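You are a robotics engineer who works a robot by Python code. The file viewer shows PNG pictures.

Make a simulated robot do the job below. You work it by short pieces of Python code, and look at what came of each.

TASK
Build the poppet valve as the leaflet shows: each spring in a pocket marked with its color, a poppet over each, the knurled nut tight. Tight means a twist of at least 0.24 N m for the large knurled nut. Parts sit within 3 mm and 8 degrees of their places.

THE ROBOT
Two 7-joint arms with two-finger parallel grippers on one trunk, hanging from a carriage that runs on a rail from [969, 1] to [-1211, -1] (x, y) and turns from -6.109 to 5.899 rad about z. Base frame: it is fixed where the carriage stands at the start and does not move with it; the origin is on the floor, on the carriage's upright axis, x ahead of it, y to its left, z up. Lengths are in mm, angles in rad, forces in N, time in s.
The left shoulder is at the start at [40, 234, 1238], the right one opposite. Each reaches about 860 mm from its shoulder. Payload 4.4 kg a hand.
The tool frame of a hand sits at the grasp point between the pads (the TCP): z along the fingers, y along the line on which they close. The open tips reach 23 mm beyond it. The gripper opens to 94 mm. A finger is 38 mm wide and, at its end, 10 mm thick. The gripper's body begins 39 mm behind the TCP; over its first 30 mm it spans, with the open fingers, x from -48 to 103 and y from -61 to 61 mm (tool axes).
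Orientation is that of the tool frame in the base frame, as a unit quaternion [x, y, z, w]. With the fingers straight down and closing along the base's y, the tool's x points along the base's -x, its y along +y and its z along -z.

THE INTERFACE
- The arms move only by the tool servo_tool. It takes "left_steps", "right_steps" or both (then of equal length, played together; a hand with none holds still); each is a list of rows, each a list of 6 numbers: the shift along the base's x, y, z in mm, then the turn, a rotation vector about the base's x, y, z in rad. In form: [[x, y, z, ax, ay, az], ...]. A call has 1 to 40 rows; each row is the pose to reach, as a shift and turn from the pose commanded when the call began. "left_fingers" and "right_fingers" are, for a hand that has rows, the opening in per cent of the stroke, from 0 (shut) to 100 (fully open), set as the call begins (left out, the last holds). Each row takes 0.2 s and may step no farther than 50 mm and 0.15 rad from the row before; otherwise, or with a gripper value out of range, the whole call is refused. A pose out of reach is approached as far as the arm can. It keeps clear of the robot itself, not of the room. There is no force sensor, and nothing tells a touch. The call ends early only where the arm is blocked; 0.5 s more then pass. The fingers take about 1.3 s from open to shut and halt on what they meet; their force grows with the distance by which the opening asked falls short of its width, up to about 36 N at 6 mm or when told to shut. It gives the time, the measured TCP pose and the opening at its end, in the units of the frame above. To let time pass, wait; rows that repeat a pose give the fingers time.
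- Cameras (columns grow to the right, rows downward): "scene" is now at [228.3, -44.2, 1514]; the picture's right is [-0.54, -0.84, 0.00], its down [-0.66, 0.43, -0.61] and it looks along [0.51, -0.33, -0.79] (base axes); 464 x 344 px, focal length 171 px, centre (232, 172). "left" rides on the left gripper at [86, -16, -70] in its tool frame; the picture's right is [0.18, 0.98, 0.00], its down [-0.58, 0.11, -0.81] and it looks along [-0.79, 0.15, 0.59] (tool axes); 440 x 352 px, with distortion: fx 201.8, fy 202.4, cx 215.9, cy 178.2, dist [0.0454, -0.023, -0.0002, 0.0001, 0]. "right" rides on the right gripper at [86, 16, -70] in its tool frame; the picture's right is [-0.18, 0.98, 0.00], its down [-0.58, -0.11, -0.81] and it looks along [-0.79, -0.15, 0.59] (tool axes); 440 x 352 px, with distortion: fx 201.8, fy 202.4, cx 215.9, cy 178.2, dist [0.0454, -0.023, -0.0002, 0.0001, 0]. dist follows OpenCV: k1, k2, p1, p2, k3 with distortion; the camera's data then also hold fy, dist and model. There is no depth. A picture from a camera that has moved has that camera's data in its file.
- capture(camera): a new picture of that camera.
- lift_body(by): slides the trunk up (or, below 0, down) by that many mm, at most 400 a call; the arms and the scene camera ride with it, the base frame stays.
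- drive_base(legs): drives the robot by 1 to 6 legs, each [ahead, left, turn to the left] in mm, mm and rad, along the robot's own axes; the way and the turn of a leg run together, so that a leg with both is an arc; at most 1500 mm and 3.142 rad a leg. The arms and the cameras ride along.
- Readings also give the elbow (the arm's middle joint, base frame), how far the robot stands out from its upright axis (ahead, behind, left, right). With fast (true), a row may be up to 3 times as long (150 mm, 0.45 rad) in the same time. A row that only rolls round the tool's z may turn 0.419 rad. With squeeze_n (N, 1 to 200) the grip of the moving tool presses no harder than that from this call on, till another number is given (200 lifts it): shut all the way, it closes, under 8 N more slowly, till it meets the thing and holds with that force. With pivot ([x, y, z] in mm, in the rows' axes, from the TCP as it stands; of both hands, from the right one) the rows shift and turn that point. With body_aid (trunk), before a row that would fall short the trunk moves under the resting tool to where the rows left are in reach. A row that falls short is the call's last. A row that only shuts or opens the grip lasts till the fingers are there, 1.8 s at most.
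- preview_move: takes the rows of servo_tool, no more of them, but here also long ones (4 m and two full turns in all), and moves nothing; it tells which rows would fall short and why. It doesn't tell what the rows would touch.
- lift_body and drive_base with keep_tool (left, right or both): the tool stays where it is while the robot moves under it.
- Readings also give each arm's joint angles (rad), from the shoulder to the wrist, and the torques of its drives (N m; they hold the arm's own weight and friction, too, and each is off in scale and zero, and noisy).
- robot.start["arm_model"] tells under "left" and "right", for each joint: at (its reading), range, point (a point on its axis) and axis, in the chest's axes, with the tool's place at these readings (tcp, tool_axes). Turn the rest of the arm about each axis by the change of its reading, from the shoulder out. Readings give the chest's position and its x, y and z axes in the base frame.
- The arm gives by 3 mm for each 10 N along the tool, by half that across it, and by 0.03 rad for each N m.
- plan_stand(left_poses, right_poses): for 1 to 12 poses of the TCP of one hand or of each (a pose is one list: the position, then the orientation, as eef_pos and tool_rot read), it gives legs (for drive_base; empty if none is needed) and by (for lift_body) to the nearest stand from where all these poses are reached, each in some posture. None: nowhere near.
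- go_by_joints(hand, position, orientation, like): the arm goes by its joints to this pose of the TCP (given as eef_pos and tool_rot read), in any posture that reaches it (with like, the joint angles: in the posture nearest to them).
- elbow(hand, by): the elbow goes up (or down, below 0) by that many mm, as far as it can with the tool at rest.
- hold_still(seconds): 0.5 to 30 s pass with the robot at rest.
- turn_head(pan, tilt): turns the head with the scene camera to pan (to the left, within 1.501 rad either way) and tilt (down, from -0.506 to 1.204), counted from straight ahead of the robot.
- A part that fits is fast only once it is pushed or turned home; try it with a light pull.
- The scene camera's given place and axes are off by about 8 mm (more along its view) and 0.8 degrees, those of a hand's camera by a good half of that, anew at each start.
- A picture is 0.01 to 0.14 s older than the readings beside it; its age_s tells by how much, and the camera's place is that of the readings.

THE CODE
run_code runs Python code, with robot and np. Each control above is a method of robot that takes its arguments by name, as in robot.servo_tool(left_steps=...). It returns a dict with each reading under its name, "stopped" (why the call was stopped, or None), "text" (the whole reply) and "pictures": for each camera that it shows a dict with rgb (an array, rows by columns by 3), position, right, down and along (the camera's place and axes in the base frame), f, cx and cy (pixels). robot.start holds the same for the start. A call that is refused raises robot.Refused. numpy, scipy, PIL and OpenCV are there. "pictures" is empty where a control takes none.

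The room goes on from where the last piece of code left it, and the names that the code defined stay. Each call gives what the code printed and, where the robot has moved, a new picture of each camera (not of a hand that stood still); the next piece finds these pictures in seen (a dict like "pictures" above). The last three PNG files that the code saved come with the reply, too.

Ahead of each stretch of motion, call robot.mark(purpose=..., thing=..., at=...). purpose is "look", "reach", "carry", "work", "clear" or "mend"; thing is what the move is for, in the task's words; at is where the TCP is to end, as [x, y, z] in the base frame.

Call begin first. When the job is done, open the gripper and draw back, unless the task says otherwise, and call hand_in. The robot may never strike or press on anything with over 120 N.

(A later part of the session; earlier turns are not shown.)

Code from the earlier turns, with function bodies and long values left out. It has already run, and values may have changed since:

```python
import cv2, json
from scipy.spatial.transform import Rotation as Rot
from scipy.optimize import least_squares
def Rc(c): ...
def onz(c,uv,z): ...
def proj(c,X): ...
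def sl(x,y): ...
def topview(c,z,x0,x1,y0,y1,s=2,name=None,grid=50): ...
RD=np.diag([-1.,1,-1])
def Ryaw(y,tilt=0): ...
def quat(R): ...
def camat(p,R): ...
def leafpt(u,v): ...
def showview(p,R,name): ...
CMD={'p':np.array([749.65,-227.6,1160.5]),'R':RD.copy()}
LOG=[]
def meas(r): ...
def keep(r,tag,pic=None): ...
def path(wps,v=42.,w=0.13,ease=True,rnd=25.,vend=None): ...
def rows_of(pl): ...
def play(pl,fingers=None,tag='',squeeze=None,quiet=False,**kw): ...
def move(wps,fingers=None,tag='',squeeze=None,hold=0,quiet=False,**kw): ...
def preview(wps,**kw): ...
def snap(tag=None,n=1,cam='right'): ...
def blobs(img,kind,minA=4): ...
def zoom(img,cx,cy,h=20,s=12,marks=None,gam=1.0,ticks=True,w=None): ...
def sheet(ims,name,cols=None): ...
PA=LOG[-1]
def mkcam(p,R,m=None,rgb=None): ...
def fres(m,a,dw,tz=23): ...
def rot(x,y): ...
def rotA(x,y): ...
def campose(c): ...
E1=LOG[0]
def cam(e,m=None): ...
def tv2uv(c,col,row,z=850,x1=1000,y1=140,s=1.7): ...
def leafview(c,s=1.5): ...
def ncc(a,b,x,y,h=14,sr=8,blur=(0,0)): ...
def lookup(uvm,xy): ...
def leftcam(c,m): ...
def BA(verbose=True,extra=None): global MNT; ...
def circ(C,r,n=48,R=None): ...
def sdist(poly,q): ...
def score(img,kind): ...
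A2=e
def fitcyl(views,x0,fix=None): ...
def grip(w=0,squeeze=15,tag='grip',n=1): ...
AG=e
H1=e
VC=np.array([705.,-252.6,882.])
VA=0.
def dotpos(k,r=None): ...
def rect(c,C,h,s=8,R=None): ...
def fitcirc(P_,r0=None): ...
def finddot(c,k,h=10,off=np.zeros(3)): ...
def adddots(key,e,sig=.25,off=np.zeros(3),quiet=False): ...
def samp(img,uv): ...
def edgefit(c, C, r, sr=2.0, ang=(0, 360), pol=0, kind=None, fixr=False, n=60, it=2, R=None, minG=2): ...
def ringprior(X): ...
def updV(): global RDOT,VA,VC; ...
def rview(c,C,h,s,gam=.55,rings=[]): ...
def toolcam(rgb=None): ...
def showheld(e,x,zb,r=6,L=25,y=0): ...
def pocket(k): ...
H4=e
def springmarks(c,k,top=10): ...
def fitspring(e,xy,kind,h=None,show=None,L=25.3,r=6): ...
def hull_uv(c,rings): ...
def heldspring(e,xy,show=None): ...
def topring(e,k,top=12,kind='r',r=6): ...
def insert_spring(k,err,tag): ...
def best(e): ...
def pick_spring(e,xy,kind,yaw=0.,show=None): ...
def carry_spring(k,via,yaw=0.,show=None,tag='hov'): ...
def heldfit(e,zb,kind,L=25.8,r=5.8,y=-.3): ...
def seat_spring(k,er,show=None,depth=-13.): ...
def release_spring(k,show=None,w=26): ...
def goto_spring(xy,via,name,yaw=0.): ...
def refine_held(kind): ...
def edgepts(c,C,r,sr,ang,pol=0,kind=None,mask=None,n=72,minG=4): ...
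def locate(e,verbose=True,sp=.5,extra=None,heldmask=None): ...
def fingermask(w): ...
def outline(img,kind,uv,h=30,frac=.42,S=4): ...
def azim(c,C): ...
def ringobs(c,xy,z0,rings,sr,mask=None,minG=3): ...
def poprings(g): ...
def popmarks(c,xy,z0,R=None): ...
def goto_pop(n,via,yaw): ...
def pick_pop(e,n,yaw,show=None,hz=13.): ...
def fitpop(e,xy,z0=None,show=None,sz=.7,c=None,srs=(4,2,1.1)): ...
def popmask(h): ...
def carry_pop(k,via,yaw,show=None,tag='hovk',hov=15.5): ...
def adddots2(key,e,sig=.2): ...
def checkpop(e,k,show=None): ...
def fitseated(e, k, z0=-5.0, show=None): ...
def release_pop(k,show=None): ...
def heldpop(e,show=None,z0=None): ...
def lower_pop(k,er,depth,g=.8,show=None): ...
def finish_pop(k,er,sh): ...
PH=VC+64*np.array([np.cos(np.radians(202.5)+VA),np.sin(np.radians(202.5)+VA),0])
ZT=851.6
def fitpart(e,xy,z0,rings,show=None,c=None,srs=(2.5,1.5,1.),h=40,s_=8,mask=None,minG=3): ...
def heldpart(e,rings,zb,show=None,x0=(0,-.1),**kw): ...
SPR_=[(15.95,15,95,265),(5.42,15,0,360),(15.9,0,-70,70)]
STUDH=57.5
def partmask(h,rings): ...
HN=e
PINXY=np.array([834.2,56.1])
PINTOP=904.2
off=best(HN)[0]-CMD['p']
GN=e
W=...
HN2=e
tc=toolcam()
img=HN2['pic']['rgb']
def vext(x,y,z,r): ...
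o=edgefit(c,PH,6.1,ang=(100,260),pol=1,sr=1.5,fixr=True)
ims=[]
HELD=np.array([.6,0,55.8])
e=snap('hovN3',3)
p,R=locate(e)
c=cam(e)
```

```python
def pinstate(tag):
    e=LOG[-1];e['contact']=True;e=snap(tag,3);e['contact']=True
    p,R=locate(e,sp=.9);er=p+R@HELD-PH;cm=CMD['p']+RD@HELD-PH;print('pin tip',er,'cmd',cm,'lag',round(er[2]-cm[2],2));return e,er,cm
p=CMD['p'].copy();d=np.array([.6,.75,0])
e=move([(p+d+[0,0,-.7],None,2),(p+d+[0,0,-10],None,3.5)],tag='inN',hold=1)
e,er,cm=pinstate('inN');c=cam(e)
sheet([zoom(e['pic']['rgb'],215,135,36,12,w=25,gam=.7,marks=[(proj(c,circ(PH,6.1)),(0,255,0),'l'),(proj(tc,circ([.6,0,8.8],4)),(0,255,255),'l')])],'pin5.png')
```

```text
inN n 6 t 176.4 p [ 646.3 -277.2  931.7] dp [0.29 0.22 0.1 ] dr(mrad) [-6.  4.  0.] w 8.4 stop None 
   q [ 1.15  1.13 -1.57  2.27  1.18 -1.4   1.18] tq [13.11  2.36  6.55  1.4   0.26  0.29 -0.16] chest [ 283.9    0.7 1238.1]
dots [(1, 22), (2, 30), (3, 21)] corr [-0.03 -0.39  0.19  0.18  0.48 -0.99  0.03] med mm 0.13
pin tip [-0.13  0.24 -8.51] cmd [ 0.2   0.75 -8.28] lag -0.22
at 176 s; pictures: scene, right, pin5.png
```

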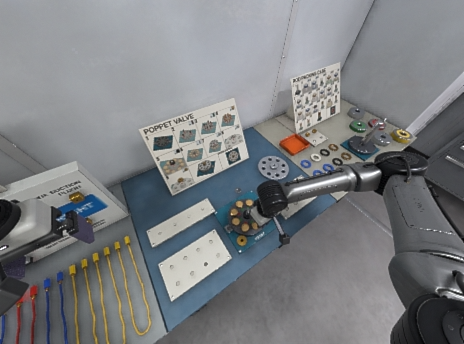

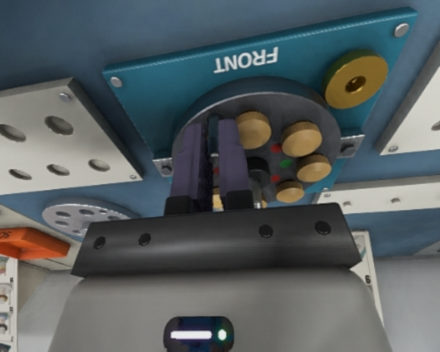

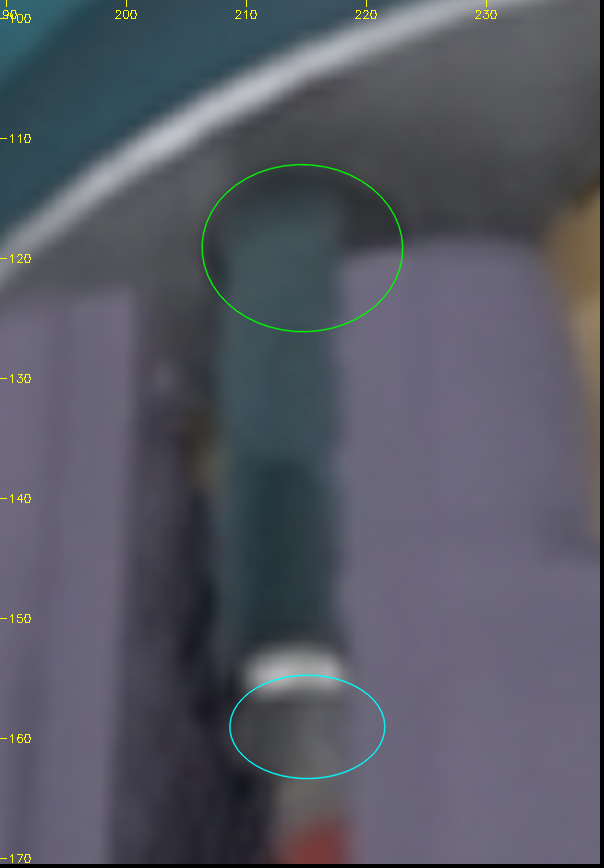

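```python
robot.mark(purpose="work",thing="pin",at=[PH[0],PH[1],928])
e=move([(CMD['p']+[0,-.2,-8],None,3)],tag='pushN',hold=1)
e,er,cm=pinstate('pushN');c=cam(e)
sheet([zoom(e['pic']['rgb'],215,135,36,12,w=25,gam=.7,marks=[(proj(c,circ(PH,6.1)),(0,255,0),'l'),(proj(tc,circ([.6,0,8.8],4)),(0,255,255),'l')])],'pin5.png')
```

```text
pushN n 5 t 177.5 p [ 647.  -276.5  928.5] dp [0.99 1.12 4.9 ] dr(mrad) [-4.  4.  2.] w 8.4 stop None 
   q [ 1.14  1.13 -1.58  2.26  1.18 -1.4   1.17] tq [11.12  3.47  4.09  0.04 -0.02  0.07 -0.14] chest [ 284.1    0.6 1238.2]
dots [(1, 21), (2, 30), (3, 21)] corr [-0.22 -1.27  0.3   0.06  0.11 -0.93 -0.09] med mm 0.21
pin tip [ -0.35   0.23 -11.  ] cmd [  0.2    0.55 -16.28] lag 5.28
at 178 s; pictures: scene, pin5.png
```

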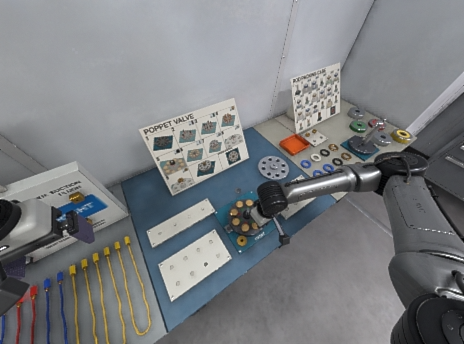

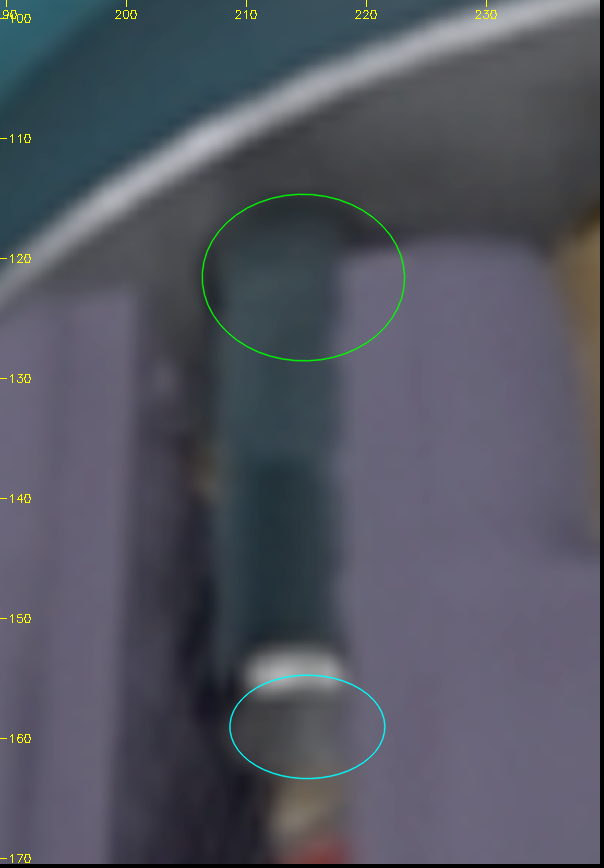

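```python
e=move([(CMD['p']+[0,0,7.6],None,3)],tag='pullN',hold=1)
e,er,cm=pinstate('pullN');c=cam(e)
sheet([zoom(e['pic']['rgb'],215,135,36,12,w=25,gam=.7,marks=[(proj(c,circ(PH,6.1)),(0,255,0),'l'),(proj(tc,circ([.6,0,8.8],4)),(0,255,255),'l')])],'pin6.png')
```

```text
pullN n 5 t 178.6 p [ 645.7 -278.   931.8] dp [-0.31 -0.38  0.6 ] dr(mrad) [-6.  4.  0.] w 8.4 stop None 
   q [ 1.15  1.13 -1.57  2.27  1.18 -1.41  1.18] tq [14.44  3.08  7.22  2.16  0.41  0.24 -0.15] chest [ 283.9    0.7 1238. ]
dots [(1, 22), (2, 30), (3, 22)] corr [ 0.23  0.01  0.15  0.56  0.52 -7.   -0.04] med mm 0.19
pin tip [-0.64  0.78 -8.61] cmd [ 0.2   0.55 -8.68] lag 0.07
at 179 s; pictures: scene, pin6.png
```

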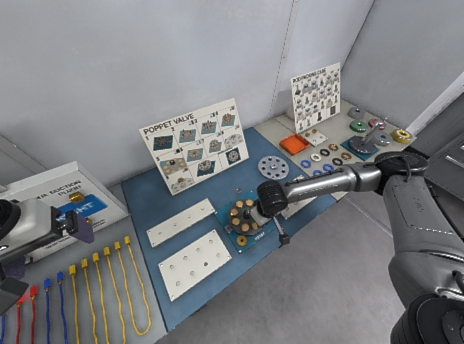

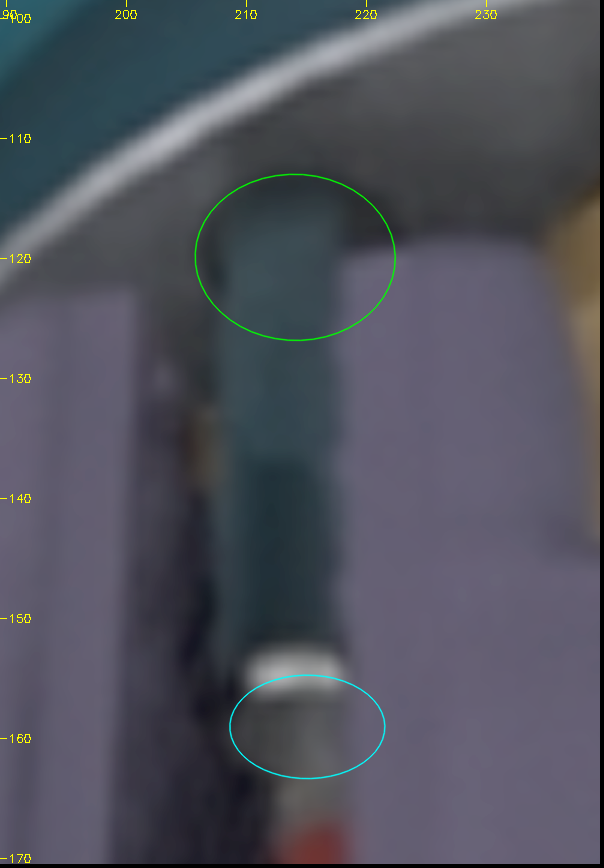

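```python
e=move([(CMD['p']+[-.2,-.2,-11.5],None,3.5)],tag='pushN2',hold=1)
e,er,cm=pinstate('pushN2');c=cam(e)
sheet([zoom(e['pic']['rgb'],215,135,36,12,w=25,gam=.7,marks=[(proj(c,circ(PH,6.1)),(0,255,0),'l'),(proj(tc,circ([.6,0,8.8],4)),(0,255,255),'l')])],'pin7.png')
```

```text
pushN2 n 6 t 179.9 p [ 647.8 -278.1  928.1] dp [ 1.99 -0.28  8.4 ] dr(mrad) [ 0. -2.  4.] w 8.4 stop None 
   q [ 1.17  1.13 -1.61  2.27  1.18 -1.38  1.18] tq [ 7.68  2.4   1.41 -1.22 -0.15  0.16 -0.1 ] chest [ 286.2   -1.  1236.5]
dots [(1, 20), (2, 30), (3, 20)] corr [-1.22 -0.17  0.37  0.26  0.15 -0.15 -0.05] med mm 0.13
pin tip [  0.63   0.1  -11.97] cmd [  0.     0.35 -20.18] lag 8.22
at 180 s; pictures: scene, right, pin7.png
```

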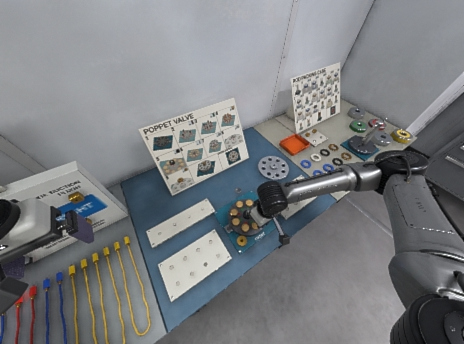

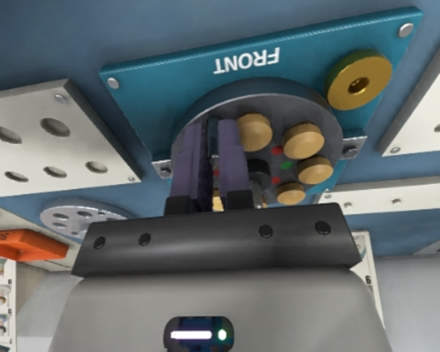

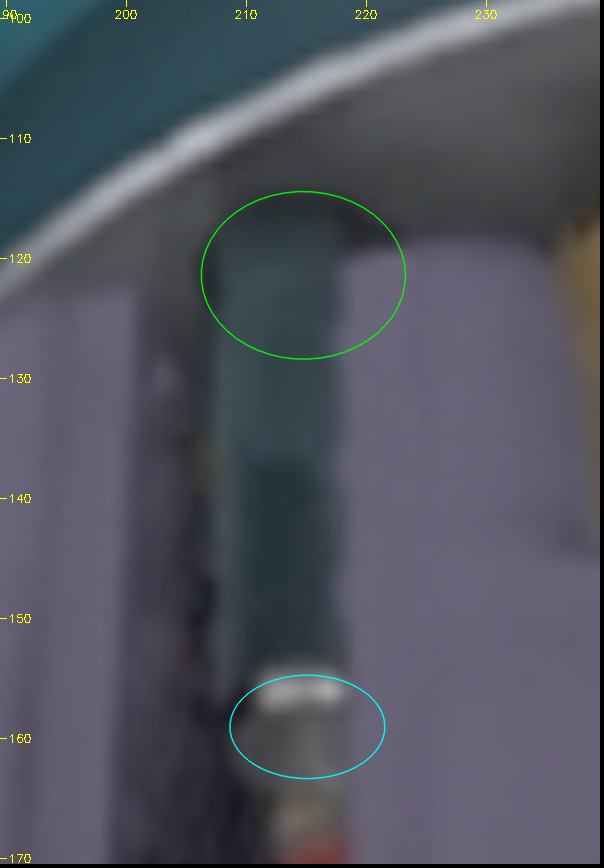

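```python
robot.mark(purpose="clear",thing="pin",at=[PH[0],PH[1],975])
e=move([(CMD['p']+[0,0,7.5],None,5)],tag='easeN')
e=grip(26,None,'relN');e=snap('relN',3);RN=e;p,R=locate(e);c=cam(e)
sheet([zoom(e['pic']['rgb'],215,138,36,12,w=25,gam=.7,marks=[(proj(c,circ(PH,6.1)),(0,255,0),'l'),(proj(c,circ(PH+[0,0,36],4)),(0,255,255),'l')])],'pin8.png')
SPC=np.array([845.,-525,863.5]);cand=[]
for i,l in enumerate(LOG):
    if l['pic'] is None: continue
    cc=cam(l);uv=proj(cc,circ(SPC,75,12));Y=(circ(SPC,75,12)-cc['position'])@Rc(cc)
    if (Y[:,2]>20).all() and (np.hypot(Y[:,0],Y[:,1])<1.5*Y[:,2]).all():
        mk=fingermask(l['w']);ins=(uv[:,0]>0)&(uv[:,0]<439)&(uv[:,1]>0)&(uv[:,1]<351)
        vis=sum(1 for k in range(12) if ins[k] and not mk[int(uv[k,1]),int(uv[k,0])])
        if vis>=10: cand.append((i,l['tag'],vis,round(np.linalg.norm(SPC-cc['position'])),round(azim(cc,SPC))))
print(cand)
topview(cam(E1),863.5,755,935,-615,-435,4,'sp1.png',grid=10);
```

```text
easeN n 3 t 180.8 p [ 647.6 -277.6  928.1] dp [1.79 0.22 0.9 ] dr(mrad) [-6.  2.  0.] w 8.4 stop None 
   q [ 1.17  1.12 -1.6   2.26  1.18 -1.39  1.18] tq [13.04  2.55  6.77  2.56  0.64  0.16 -0.1 ] chest [ 285.8   -0.6 1236.1]
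relN n 1 t 181.7 p [ 646.8 -277.   927.7] dp [0.99 0.82 0.5 ] dr(mrad) [ 0. -2.  0.] w 26.5 stop None 
   q [ 1.17  1.13 -1.6   2.27  1.18 -1.38  1.18] tq [12.58  3.94  6.09  1.75  0.3  -0.09 -0.21] chest [ 284.6   -0.1 1237.3]
dots [(1, 12), (2, 30), (3, 22), (5, 11), (6, 30), (7, 25)] corr [ 0.26  0.31  0.1   0.2  -1.21 -0.4  -0.1 ] med mm 0.16
[(0, 'R1', 12, 522, 121), (11, 'H1', 11, 367, 135), (195, 'hovS2', 12, 414, 129), (197, 'inS', 12, 411, 129)]
at 182 s; pictures: scene, right, pin8.png, sp1.png
```

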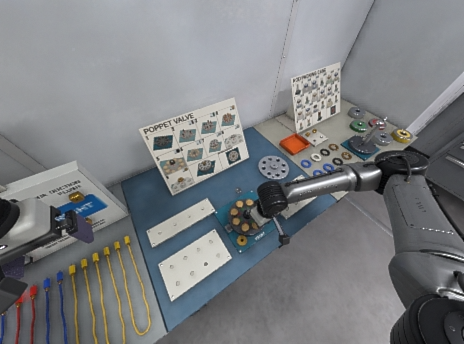

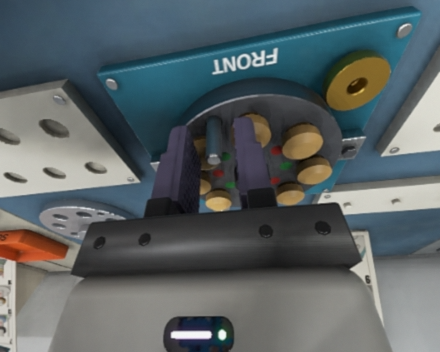

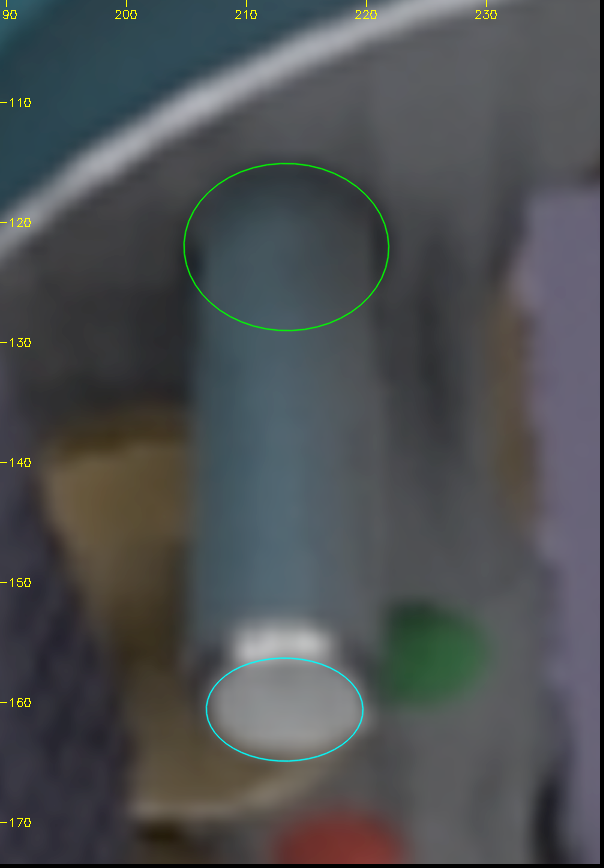

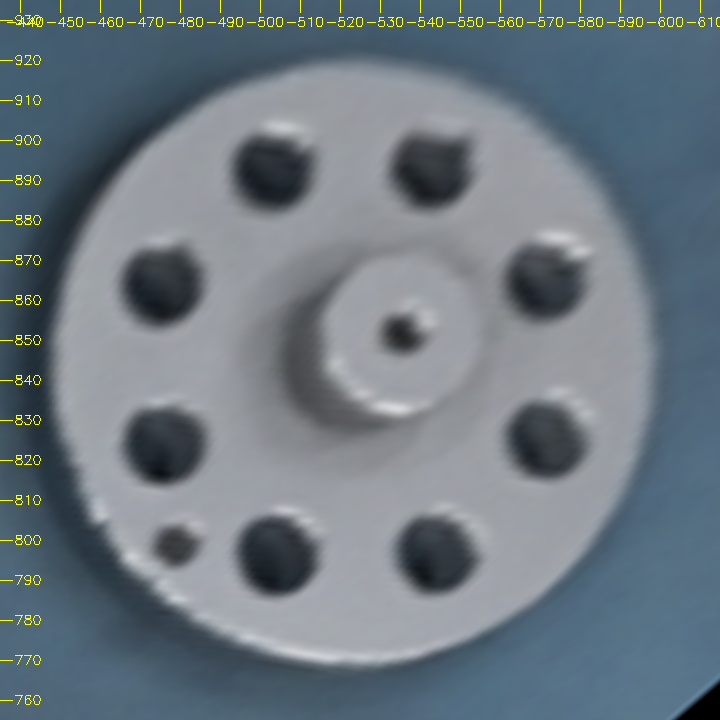

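```python
# params: x,y,angle, thickness, R, hub r, hub h, port r, port ring, pin r, pin ring, bore r
def platefeat(g):
    x,y,a,t,R_,hr,hh,pr,pR,nr,nR,br=g;F=[]
    F.append(([x,y,ZT+t],R_,80,280));F.append(([x,y,ZT],R_,-55,55))
    F.append(([x,y,ZT+t+hh],hr,-70,70));F.append(([x,y,ZT+t],hr,-60,60));F.append(([x,y,ZT+t+hh],br,-85,85))
    for k in range(8):
        b=a+np.pi/8+k*np.pi/4;F.append(([x+pR*np.cos(b),y+pR*np.sin(b),ZT+t],pr,-85,85))
    F.append(([x+nR*np.cos(a),y+nR*np.sin(a),ZT+t],nr,-85,85))
    return F
def featobs(c,F,sr,mk):
    return [edgepts(c,np.array(C),r,sr,(azim(c,np.array(C))+a0,azim(c,np.array(C))+a1),mask=mk,n=72 if r>15 else 36) for C,r,a0,a1 in F]
def featres(c,F,ob): return np.concatenate([np.linalg.norm(onz(c,U,C[2])[:,:2]-C[:2],axis=1)-r for (C,r,_,_),U in zip(F,ob) if len(U)])
G=np.array([844.5,-523.5,np.radians(135.8),12,75,19,14,10.5,51.7,6,64,6.])
vs=[E1,H1,LOG[195],PA,A2,AG,H4]
for sr in(3,2,1.5):
    obs=[featobs(cam(l),platefeat(G),sr,fingermask(l['w'])) for l in vs]
    s=least_squares(lambda g:np.concatenate([featres(cam(l),platefeat(g),o) for l,o in zip(vs,obs)]+[[(g[8]-51.6)*3,(g[10]-64)*3]]),G,loss='cauchy',f_scale=.4,x_scale=[1,1,.02]+[1]*9);G=s.x
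    print(G,np.degrees(G[2]),np.median(abs(s.fun)))
def featmarks(c,F): return [(proj(c,circ(C,r,90)),(0,255,255),'l') for C,r,_,_ in F]
sheet([zoom(l['pic']['rgb'],*proj(cam(l),[G[0],G[1],865]),42,6,w=68,marks=featmarks(cam(l),platefeat(G))) for l in(E1,H1)],'sp2.png',1)
```

```text
Traceback (most recent call last):
  File "code95", line 18, in <module>
    s=least_squares(lambda g:np.concatenate([featres(cam(l),platefeat(g),o) for l,o in zip(vs,obs)]+[[(g[8]-51.6)*3,(g[10]-64)*3]]),G,loss='cauchy',f_scale=.4,x_scale=[1,1,.02]+[1]*9);G=s.x
  File "code95", line 18, in <lambda>
    s=least_squares(lambda g:np.concatenate([featres(cam(l),platefeat(g),o) for l,o in zip(vs,obs)]+[[(g[8]-51.6)*3,(g[10]-64)*3]]),G,loss='cauchy',f_scale=.4,x_scale=[1,1,.02]+[1]*9);G=s.x
                                             ~~~~~~~^^^^^^^^^^^^^^^^^^^^^^^
  File "code95", line 13, in featres
    def featres(c,F,ob): return np.concatenate([np.linalg.norm(onz(c,U,C[2])[:,:2]-C[:2],axis=1)-r for (C,r,_,_),U in zip(F,ob) if len(U)])
                                ~~~~~~~~~~~~~~^^^^^^^^^^^^^^^^^^^^^^^^^^^^^^^^^^^^^^^^^^^^^^^^^^^^^^^^^^^^^^^^^^^^^^^^^^^^^^^^^^^^^^^^^^^^^
ValueError: need at least one array to concatenate
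at 182 s; pictures: none, as the robot has not moved
```

```python
def featres(c,F,ob): return np.concatenate([np.linalg.norm(onz(c,U,C[2])[:,:2]-C[:2],axis=1)-r for (C,r,_,_),U in zip(F,ob) if len(U)]+[np.zeros(0)])
for sr in(3,2,1.5):
    cs_=[cam(l) for l in vs]
    obs=[featobs(c_,platefeat(G),sr,fingermask(l['w'])) for c_,l in zip(cs_,vs)]
    s=least_squares(lambda g:np.concatenate([featres(c_,platefeat(g),o) for c_,o in zip(cs_,obs)]+[[(g[8]-51.6)*3,(g[10]-64)*3]]),G,loss='cauchy',f_scale=.4,x_scale=[1,1,.02]+[1]*9);G=s.x
    print(G,np.degrees(G[2]),np.median(abs(s.fun)))
def featmarks(c,F): return [(proj(c,circ(C,r,90)),(0,255,255),'l') for C,r,_,_ in F]
sheet([zoom(l['pic']['rgb'],*proj(cam(l),[G[0],G[1],865]),42,6,w=68,marks=featmarks(cam(l),platefeat(G))) for l in(E1,H1)],'sp2.png',1)
```

```text
[ 844.43 -523.44    2.37   12.2    74.9    18.83   13.33   10.04   51.99    5.16   64.12    4.5 ] 135.66462255913203 0.347586979471771
[ 844.47 -523.5     2.37   12.16   74.88   18.81   13.26   10.05   52.      5.12   64.18    4.44] 135.6626763920604 0.3113799619311379
[ 844.54 -523.57    2.37   12.1    74.83   18.85   13.27   10.07   52.      5.14   64.17    4.46] 135.67240169811873 0.27994308684314007
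at 182 s; pictures: sp2.png
```

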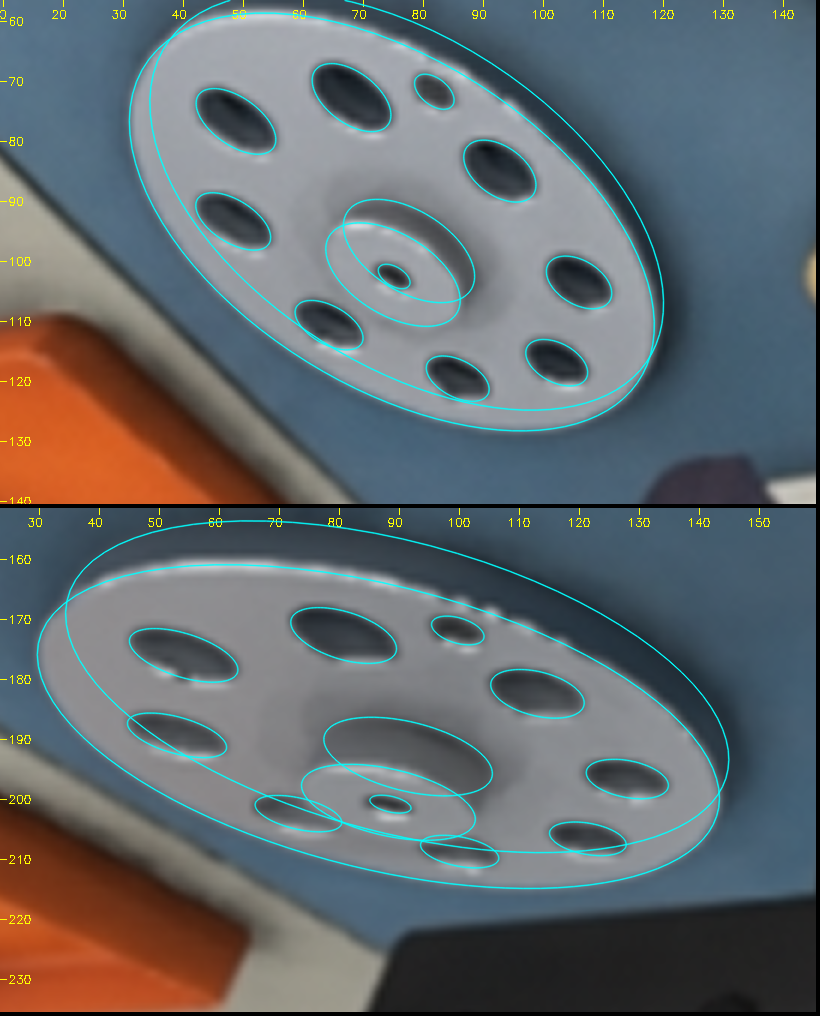

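```python
G[3],G[6],G[5]=12,14,19
YP=np.radians(-46.8)
robot.mark(purpose="reach",thing="seat plate",at=[G[0],G[1],889])
p=CMD['p']
W=[([p[0],p[1],958],None,25),([668,-308,965],Ryaw(-.1)),([828,-503,945],Ryaw(YP+.05)),([G[0],G[1],935],Ryaw(YP)),([G[0],G[1],912],None,25)]
preview(W)
e=move(W,fingers=50,tag='hovT',hold=1);e=snap('hovT',3);HT=e;c=cam(e)
def fitplate(c,g,mk,free=(0,1,2),srs=(3,1.8,1.2),feat=platefeat):
    g=g.copy();free=list(free)
    for sr in srs:
        ob=featobs(c,feat(g),sr,mk)
        def f(v):
            h=g.copy();h[free]=v;return featres(c,feat(h),ob)
        s=least_squares(f,g[free],loss='cauchy',f_scale=.3);g[free]=s.x
    return g,round(np.median(abs(s.fun)),2),[len(o) for o in ob]
g,m,n=fitplate(c,G,fingermask(e['w']),range(12));print(g,np.degrees(g[2]),m,n)
sheet([zoom(c['rgb'],215,105,105,3,w=215,marks=featmarks(c,platefeat(g)))],'sp3.png')
```

```text
every row is in reach
hovT n 12 t 184.6 p [ 844.7 -524.2  912.5] dp [ 0.16 -0.63  0.5 ] dr(mrad) [-0.25  4.47  2.3 ] w 50.7 stop None 
   q [ 1.2   1.03 -1.46  1.18  1.48 -1.31  0.96] tq [18.15  5.69  6.91 -0.68  0.28 -0.11 -0.14] chest [ 284.9    0.1 1236.7]
[ 849.95 -530.25    2.37    0.37   81.91   20.56   14.52   11.42   57.08    5.95   70.23    5.79] 135.80199268590763 0.1 [25, 10, 28, 22, 17, 17, 17, 0, 17, 10, 10, 17, 17, 5]
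at 185 s; pictures: scene, right, sp3.png
```

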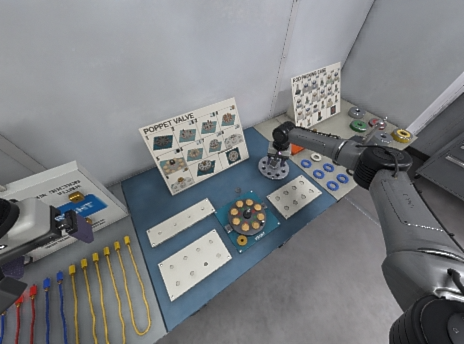

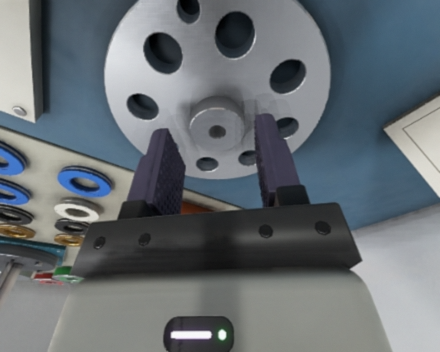

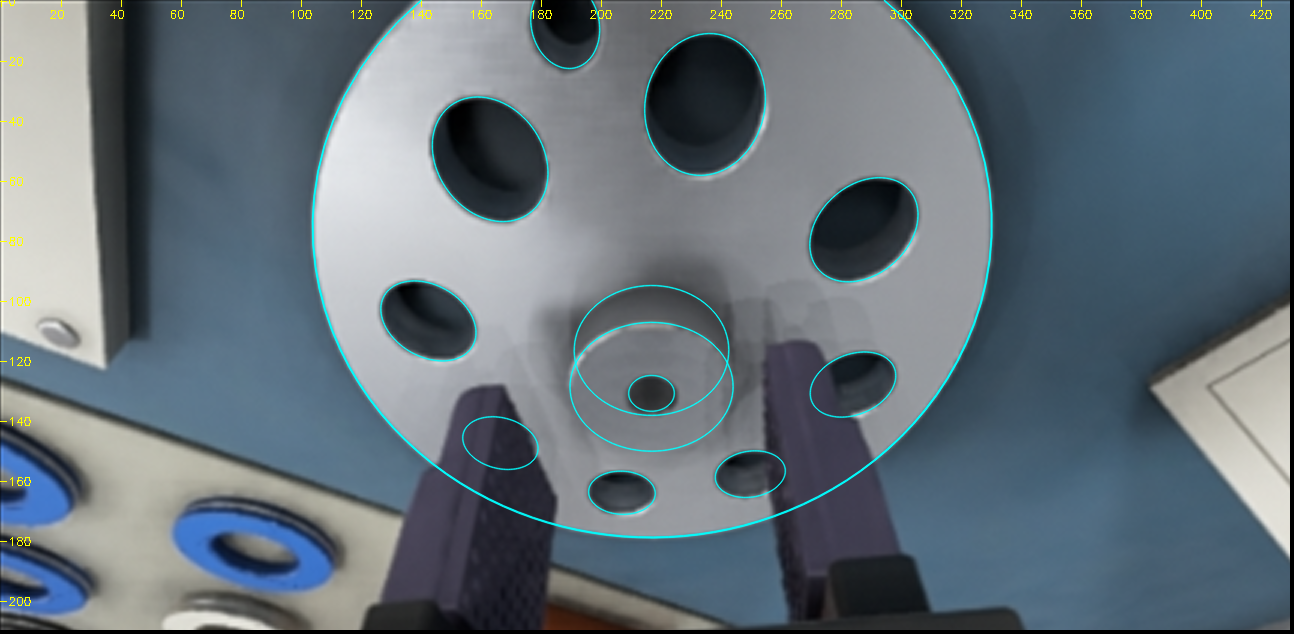

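```python
def platefeat2(g):
    F=platefeat(g);F[0]=(F[0][0],F[0][1],30,330);return [F[0]]+F[2:]
G,m,n=fitplate(c,G,fingermask(e['w']),[0,1,2,4,5,6,7,8,9,10,11],feat=platefeat2);print(G,np.degrees(G[2]),m,n)
assert np.hypot(G[0]-844.5,G[1]+523.6)<3
off=best(HT)[0]-CMD['p']
move([([G[0]-.5*off[0],G[1]-.5*off[1],888.8],None,12)],tag='dn',hold=1,quiet=True)
e=grip(0,200);e=snap('gT',3);GT=e
def heldplate(e,zb,show=None,a0=None,tilt=False):
    # plate in a frame with the TCP at the origin of x,y and the tool upright at yaw 0
    p=np.array([0,0,ZT+zb]);mk=fingermask(e['w']);g=G.copy();g[:3]=[0,0,G[2]-YP if a0 is None else a0]
    c=mkcam(p,RD,rgb=e['pic']['rgb']);g,m,n=fitplate(c,g,mk,feat=platefeat2)
    out=(RD.T@np.r_[g[:2],-zb],g[2])
    if tilt:
        ob=featobs(c,platefeat2(g),1.2,mk)
        def f(v):
            Q=Rot.from_rotvec([v[3],v[4],0]).as_matrix();piv=np.array([0,0,ZT+19]);h=g.copy();h[:3]=v[:3]
            return featres(mkcam(piv+Q@(p-piv)+[0,0,v[5]],Q@RD),platefeat2(h),ob)
        s=least_squares(f,np.r_[g[:3],0,0,0],loss='cauchy',f_scale=.3,x_scale=[1,1,.02,.02,.02,1]);print('  free fit xy',s.x[:2],'ang',np.degrees(s.x[2:5]),'dz',round(s.x[5],2))
    if show is not None: show.append(zoom(c['rgb'],215,105,105,3,w=215,marks=featmarks(c,platefeat2(g))))
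    print('held',out[0],'angle',round(np.degrees(g[2]),2),m,n);return out
sh=[];HELD,HA=heldplate(e,best(e)[0][2]-ZT,sh,tilt=True);sheet(sh,'sp3.png')
```

```text
[ 845.04 -522.85    2.37   12.     74.8    18.8    13.25   10.45   52.15    5.41   63.99    5.3 ] 135.80194959002577 0.1 [44, 28, 20, 17, 17, 17, 0, 17, 10, 10, 17, 17, 5]
grip n 1 t 186.5 p [ 844.8 -522.5  888.8] dp [-0.23  0.3   0.  ] dr(mrad) [-2.08  5.26  0.47] w 37.8 stop None 
   q [ 1.2   1.01 -1.52  1.14  1.5  -1.26  0.95] tq [18.83  4.79  6.66 -0.62  0.43 -0.2  -0.17] chest [ 284.5   -0.1 1235.1]
  free fit xy [ 0.11 -0.03] ang [182.52  -0.28   0.2 ] dz 0.12
held [-0.05  0.06 37.12] angle 182.42 0.11 [45, 16, 16, 17, 17, 17, 0, 13, 6, 12, 17, 17, 17]
at 187 s; pictures: scene, right, sp3.png
```

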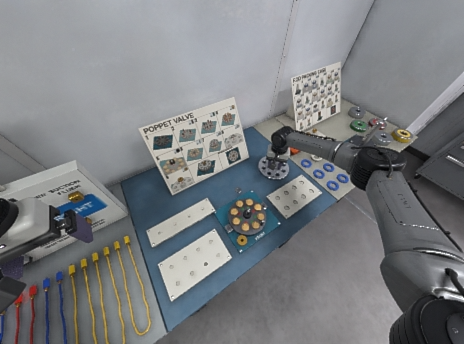

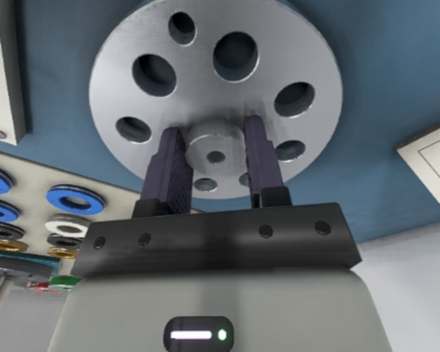

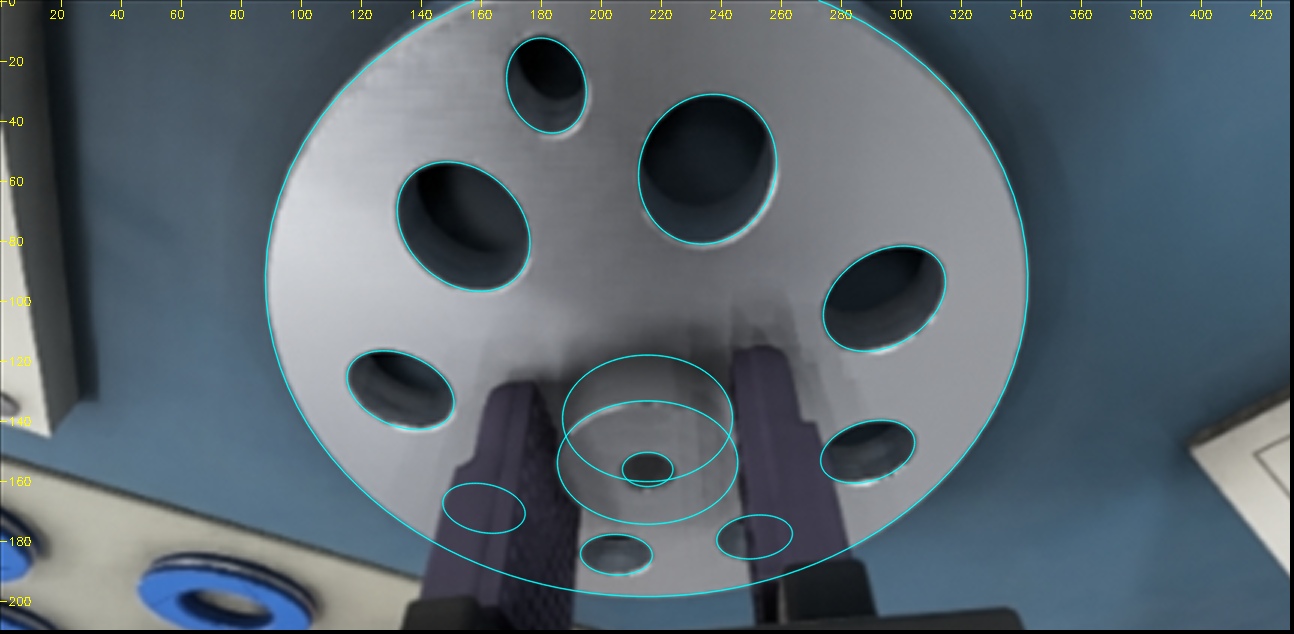

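```python
YQ=np.radians(202.5)+VA-HA;print(np.degrees(YQ));RQ=Ryaw(YQ)
tg=VC+[0,0,STUDH+8]-RQ@HELD
robot.mark(purpose="carry",thing="seat plate",at=list(VC+[0,0,16]-RQ@HELD))
p=CMD['p']
W=[([p[0],p[1],905],None,10),([p[0]-3,p[1]+6,950],None,25),([805,-450,1000],Ryaw(YP+.3),30),(tg+[10,-20,16],Ryaw(YQ-.05),30),(tg+[0,0,13],RQ,15),(tg,None,8)]
preview(W)
e=move(W,tag='hovT2',hold=2);e['contact']=True;e=snap('hovT2',3);e['contact']=True;HT2=e
sh=[];h,a=heldplate(e,HELD[2],sh,HA,tilt=True);sheet(sh,'sp3.png')
print(best(e)[0]-CMD['p'])
```

```text
20.01384293132646
every row is in reach
hovT2 n 20 t 190.6 p [ 703.4 -253.4  985.8] dp [-0.93  0.41 -0.91] dr(mrad) [ 2.66 -3.59 -1.58] w 37.8 stop None 
   q [ 1.32  1.02 -1.54  2.15  1.35 -1.49  0.8 ] tq [17.83  1.28  9.16  1.03  0.33 -0.18 -0.11] chest [ 284.6    0.  1236.7]
  free fit xy [0.05 0.02] ang [182.51  -0.23   0.12] dz 0.12
held [ 0.01  0.11 37.12] angle 182.41 0.12 [45, 15, 18, 17, 17, 17, 0, 12, 6, 12, 17, 17, 17]
[-1.02  0.2  -0.79]
at 191 s; pictures: scene, right, sp3.png
```

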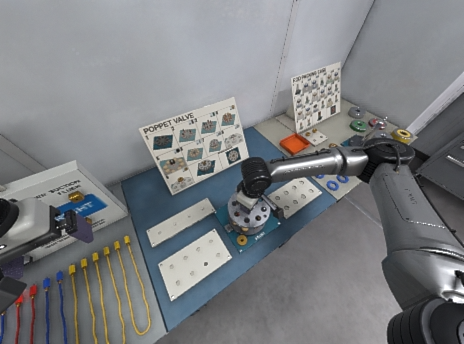

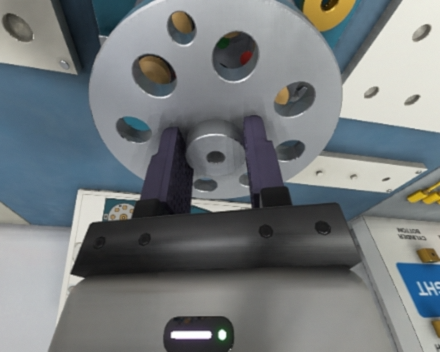

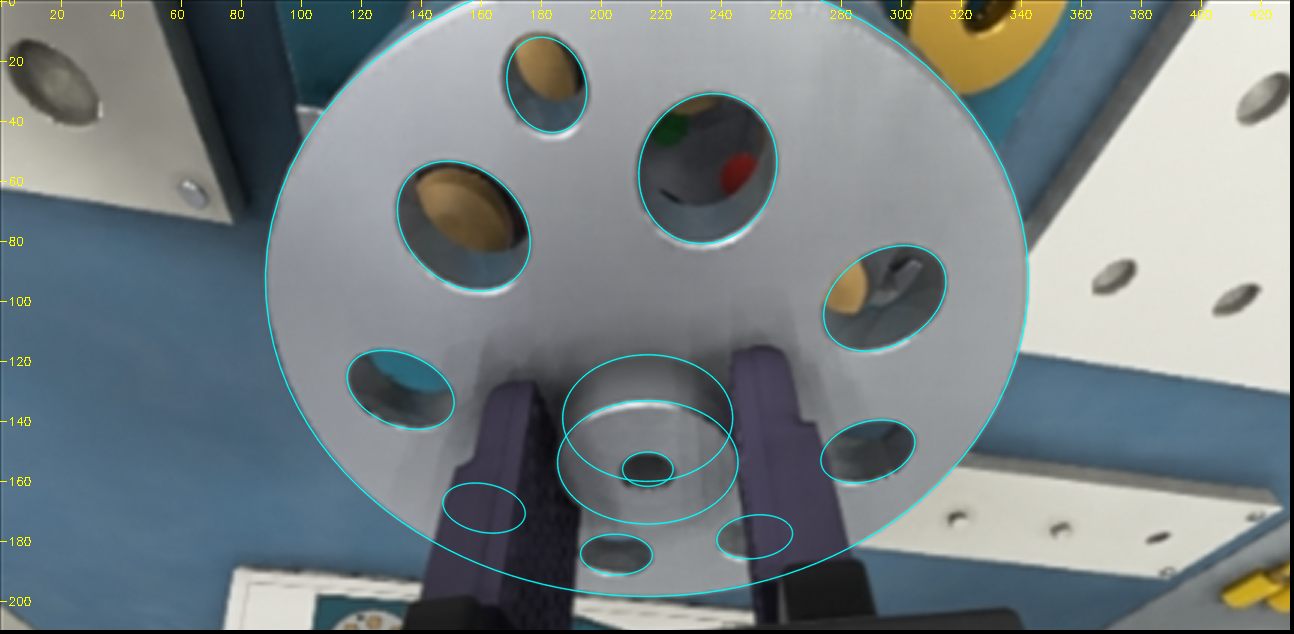

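```python
REF=LOG[195];locate(REF,heldmask=partmask(np.array([.3,0,29]),SPR_))
LM=[(724.5,-390,863),(729,-384,862),(699,-416,861),(697,-88,861),(697,-39,861),(646,-88,861),(834,-62,865),(834,-3,865),(648,-184,874.5),(617,-346,863),(617,-161,863),(790.5,-346,863),(727,-115,863)]
def platemask(zb):
    c=toolcam();m=np.zeros((352,440),np.uint8)
    cv2.fillConvexPoly(m,np.round(hull_uv(c,[circ([0,0,zb],76),circ([0,0,zb-12],76)])).astype(np.int32),1);return m
def locate2(e,refs,mask,sp=.8,show=None,h=11):
    p0,R0_=best(e);e.pop('ba',None);c=cam(e);X=[];U=[];mk=fingermask(e['w'])|mask
    def vis(c,C,mk):
        uv=proj(c,circ(C,h,16));Y=(circ(C,h,16)-c['position'])@Rc(c)
        return (Y[:,2]>20).all() and (np.hypot(Y[:,0],Y[:,1])<1.5*Y[:,2]).all() and (uv>1).all() and (uv[:,0]<438).all() and (uv[:,1]<350).all() and not mk[uv[:,1].astype(int),uv[:,0].astype(int)].any()
    for C in LM:
        C=np.array(C,float)
        if not vis(c,C,mk): continue
        for rf in refs:
            cr=cam(rf)
            if not vis(cr,C,fingermask(rf['w'])): continue
            a=rect(cr,C,16,4)[0];b=rect(c,C,16,4)[0]
            q,sc=ncc(a,b,64,64,h=int(h*4*.85),sr=16)
            if sc>.85:
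                d=-(q-64)[::-1]/4;X.append(C);U.append(proj(c,C+[d[0],d[1],0]))
                if show is not None: show+= [a,b];print(C,d,round(float(sc),2))
                break
    X=np.array(X);U=np.array(U)
    if len(X)<2: print('few marks');return p0,R0_
    f=lambda d:np.r_[((proj(mkcam(p0+d[:3],Rot.from_rotvec(d[3:]/1000).as_matrix()@R0_),X)-U)/.35).ravel(),d[:3]/sp,d[3:]/1.5]
    s=least_squares(f,np.zeros(6),loss='soft_l1',f_scale=1.5);d=s.x
    e['ba']=(p0+d[:3],Rot.from_rotvec(d[3:]/1000).as_matrix()@R0_);print('marks',len(X),'corr',d,'rms px',round(.35*np.sqrt(np.mean(s.fun[:-6]**2)),2))
    return e['ba']
def plateerr(e,**kw):
    p,R=locate2(e,[REF,LOG[197],H1],platemask(HELD[2]),**kw)
    ctr=p+R@HELD;hole=p+R@(HELD+RD.T@(64*np.array([np.cos(HA),np.sin(HA),0])))
    print('center',ctr-VC,'pin hole',hole-PH,'cmd',CMD['p']+CMD['R']@HELD-VC);return ctr-VC,hole-PH
sh=[];er,er2=plateerr(HT2,show=sh);sheet(sh,'lm2.png',8)
```

```text
dots [(1, 30), (2, 30), (3, 25), (4, 22), (5, 30), (6, 30), (7, 29)] corr [-0.27 -0.31  0.05 -0.17  0.76  0.01  0.01] med mm 0.09
[ 724.5 -390.   863. ] [-0.57  0.48] 0.97
[ 699. -416.  861.] [-0.62  0.63] 0.93
[834. -62. 865.] [ 0.28 -0.38] 0.97
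marks 3 corr [ 0.08 -0.05  0.44 -0.61  0.08  1.23] rms px 0.12
center [-0.77  0.18 65.15] pin hole [-0.77  0.2  64.86] cmd [ 0.   0.  65.5]
at 191 s; pictures: lm2.png
```

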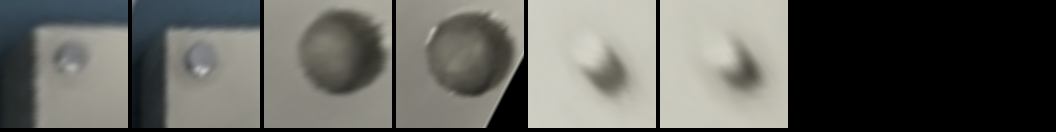

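```python
p=CMD['p'].copy();d=np.array([.5,-.1,0])
e=move([(p+d+[0,0,-5],None,5),(p+d+[0,0,-14.5],None,4)],tag='inT',hold=1);e=snap('inT',2);e['contact']=True
er,er2=plateerr(e);lag=er[2]-(CMD['p']+CMD['R']@HELD-VC)[2];print('lag',lag)
if lag<1.3:
    e=move([(CMD['p']+[0,0,38.5-er[2]],None,6)],tag='inT2',hold=1);e=snap('inT2',3);e['contact']=True
    er,er2=plateerr(e)
sh=[];heldplate(e,HELD[2],None,HA,tilt=True);c=cam(e)
sheet([zoom(c['rgb'],183,30,26,16,gam=.6,marks=[(proj(c,circ(PH+[0,0,35.7],4)),(0,255,255),'l')]),zoom(c['rgb'],215,156,26,16,gam=.6)],'sp4.png')
```

```text
inT n 6 t 191.9 p [ 704.6 -253.4  972.5] dp [-0.23  0.51  0.29] dr(mrad) [ 2.66 -3.59 -1.58] w 37.8 stop None 
   q [ 1.29  1.01 -1.55  2.14  1.32 -1.46  0.79] tq [17.56  1.37  9.    0.86  0.36 -0.12 -0.11] chest [ 284.6    0.1 1236.7]
marks 3 corr [-0.46 -1.1   0.59 -0.92  0.21  0.47] rms px 0.11
center [-0.3  -0.36 51.93] pin hole [-0.3  -0.35 51.63] cmd [ 0.5 -0.1 51. ]
lag 0.9338691639836725
inT2 n 5 t 193.0 p [ 705.  -252.3  957.9] dp [ 0.17  1.61 -0.87] dr(mrad) [ 2.66 -3.59 -1.58] w 37.8 stop None 
   q [ 1.27  1.   -1.56  2.13  1.3  -1.44  0.79] tq [18.11  1.48  8.94  1.09  0.38 -0.04 -0.21] chest [ 284.6    0.1 1236.7]
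marks 3 corr [-0.5  -0.93  0.53 -1.03  0.26  0.62] rms px 0.12
center [-0.07  0.44 37.81] pin hole [-0.07  0.44 37.49] cmd [ 0.5  -0.1  37.57]
  free fit xy [0.04 0.03] ang [182.49  -0.24   0.12] dz 0.07
held [-0.01  0.11 37.12] angle 182.39 0.18 [45, 18, 17, 17, 17, 17, 0, 10, 6, 12, 17, 18, 17]
at 193 s; pictures: scene, right, sp4.png
```

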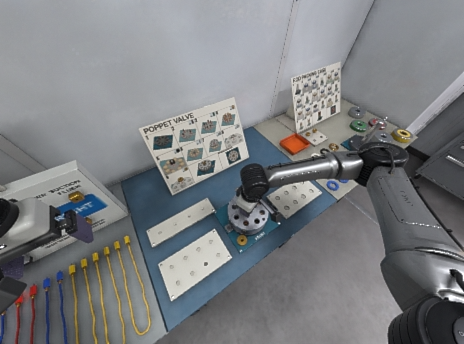

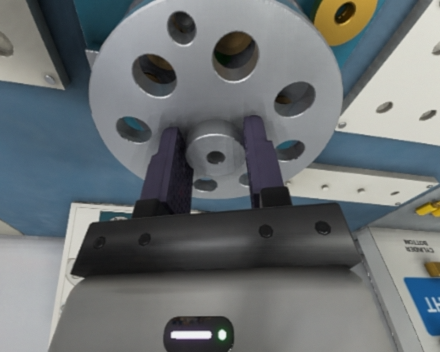

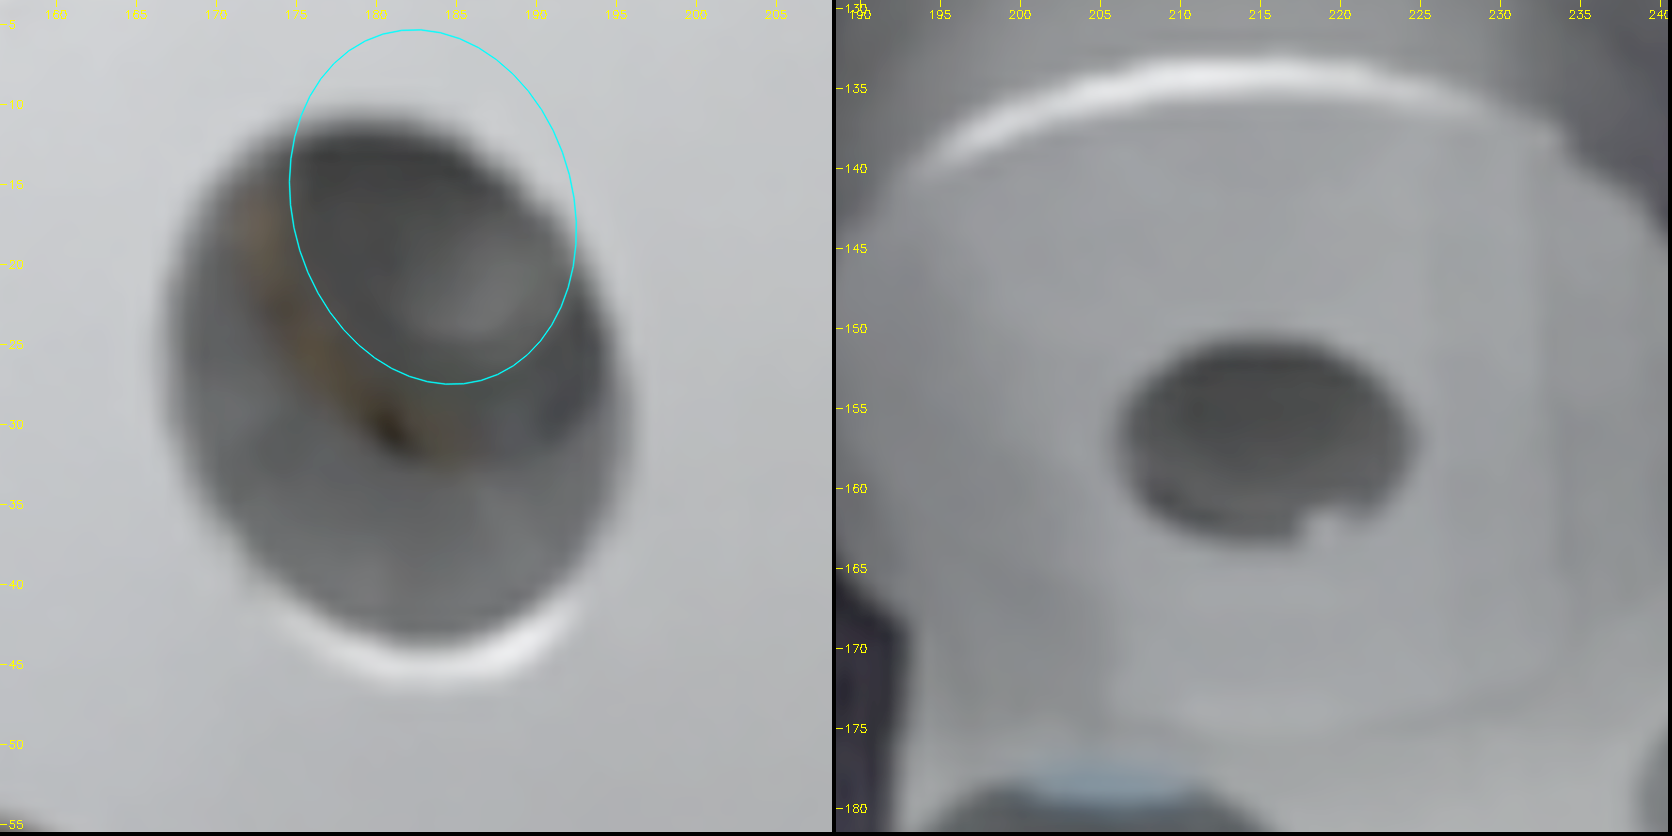

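```python
p=CMD['p'].copy()
e=move([(p+[-.2,-.1,-7],None,3.5)],tag='inT3',hold=1);e=snap('inT3',2);e['contact']=True
er,er2=plateerr(e);lag=er[2]-(CMD['p']+CMD['R']@HELD-VC)[2];print('lag',lag)
if lag<1.4:
    cz=(CMD['p']+CMD['R']@HELD-VC)[2]
    e=move([(CMD['p']+[0,0,14.3-cz],None,4)],tag='inT4',hold=1);e=snap('inT4',3);e['contact']=True
    er,er2=plateerr(e)
heldplate(e,HELD[2],None,HA,tilt=True);c=cam(e)
sheet([zoom(c['rgb'],183,36,30,13,gam=.7,marks=[(proj(c,circ(PH+[0,0,35.7],4)),(0,255,255),'l')]),zoom(c['rgb'],215,160,30,13,gam=.7,marks=[(proj(c,circ(VC+[0,0,STUDH],4)),(0,255,255),'l')])],'sp4.png')
```

```text
inT3 n 5 t 194.1 p [ 705.5 -254.2  951.2] dp [ 0.87 -0.19 -0.57] dr(mrad) [ 2.66 -3.59 -1.58] w 37.8 stop None 
   q [ 1.26  1.   -1.57  2.12  1.28 -1.43  0.79] tq [17.79  2.05  9.19  1.31  0.29 -0.09 -0.17] chest [ 284.4    0.1 1236.7]
marks 3 corr [-0.53 -0.33  0.37 -0.37  0.15  0.35] rms px 0.07
center [ 0.34 -0.11 30.6 ] pin hole [ 0.34 -0.1  30.35] cmd [ 0.3  -0.2  30.57]
lag 0.03336351157417994
inT4 n 7 t 195.7 p [ 704.5 -252.9  938.7] dp [-0.13  1.11  3.19] dr(mrad) [-1.62 -2.32  0.38] w 37.8 stop None 
   q [ 1.23  0.99 -1.58  2.1   1.26 -1.42  0.79] tq [16.36  2.17  6.86 -0.31  0.03 -0.13 -0.22] chest [ 284.6    0.  1236.9]
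marks 3 corr [-0.09 -0.75  0.36 -0.36 -0.   -0.13] rms px 0.03
center [ 0.2  -0.02 17.97] pin hole [ 0.19  0.   17.87] cmd [ 0.3 -0.2 14.3]
  free fit xy [0.01 0.06] ang [182.45  -0.21  -0.19] dz 0.06
held [ 0.02  0.12 37.12] angle 182.39 0.12 [45, 18, 18, 9, 17, 17, 0, 11, 6, 12, 17, 17, 17]
at 196 s; pictures: scene, right, sp4.png
```

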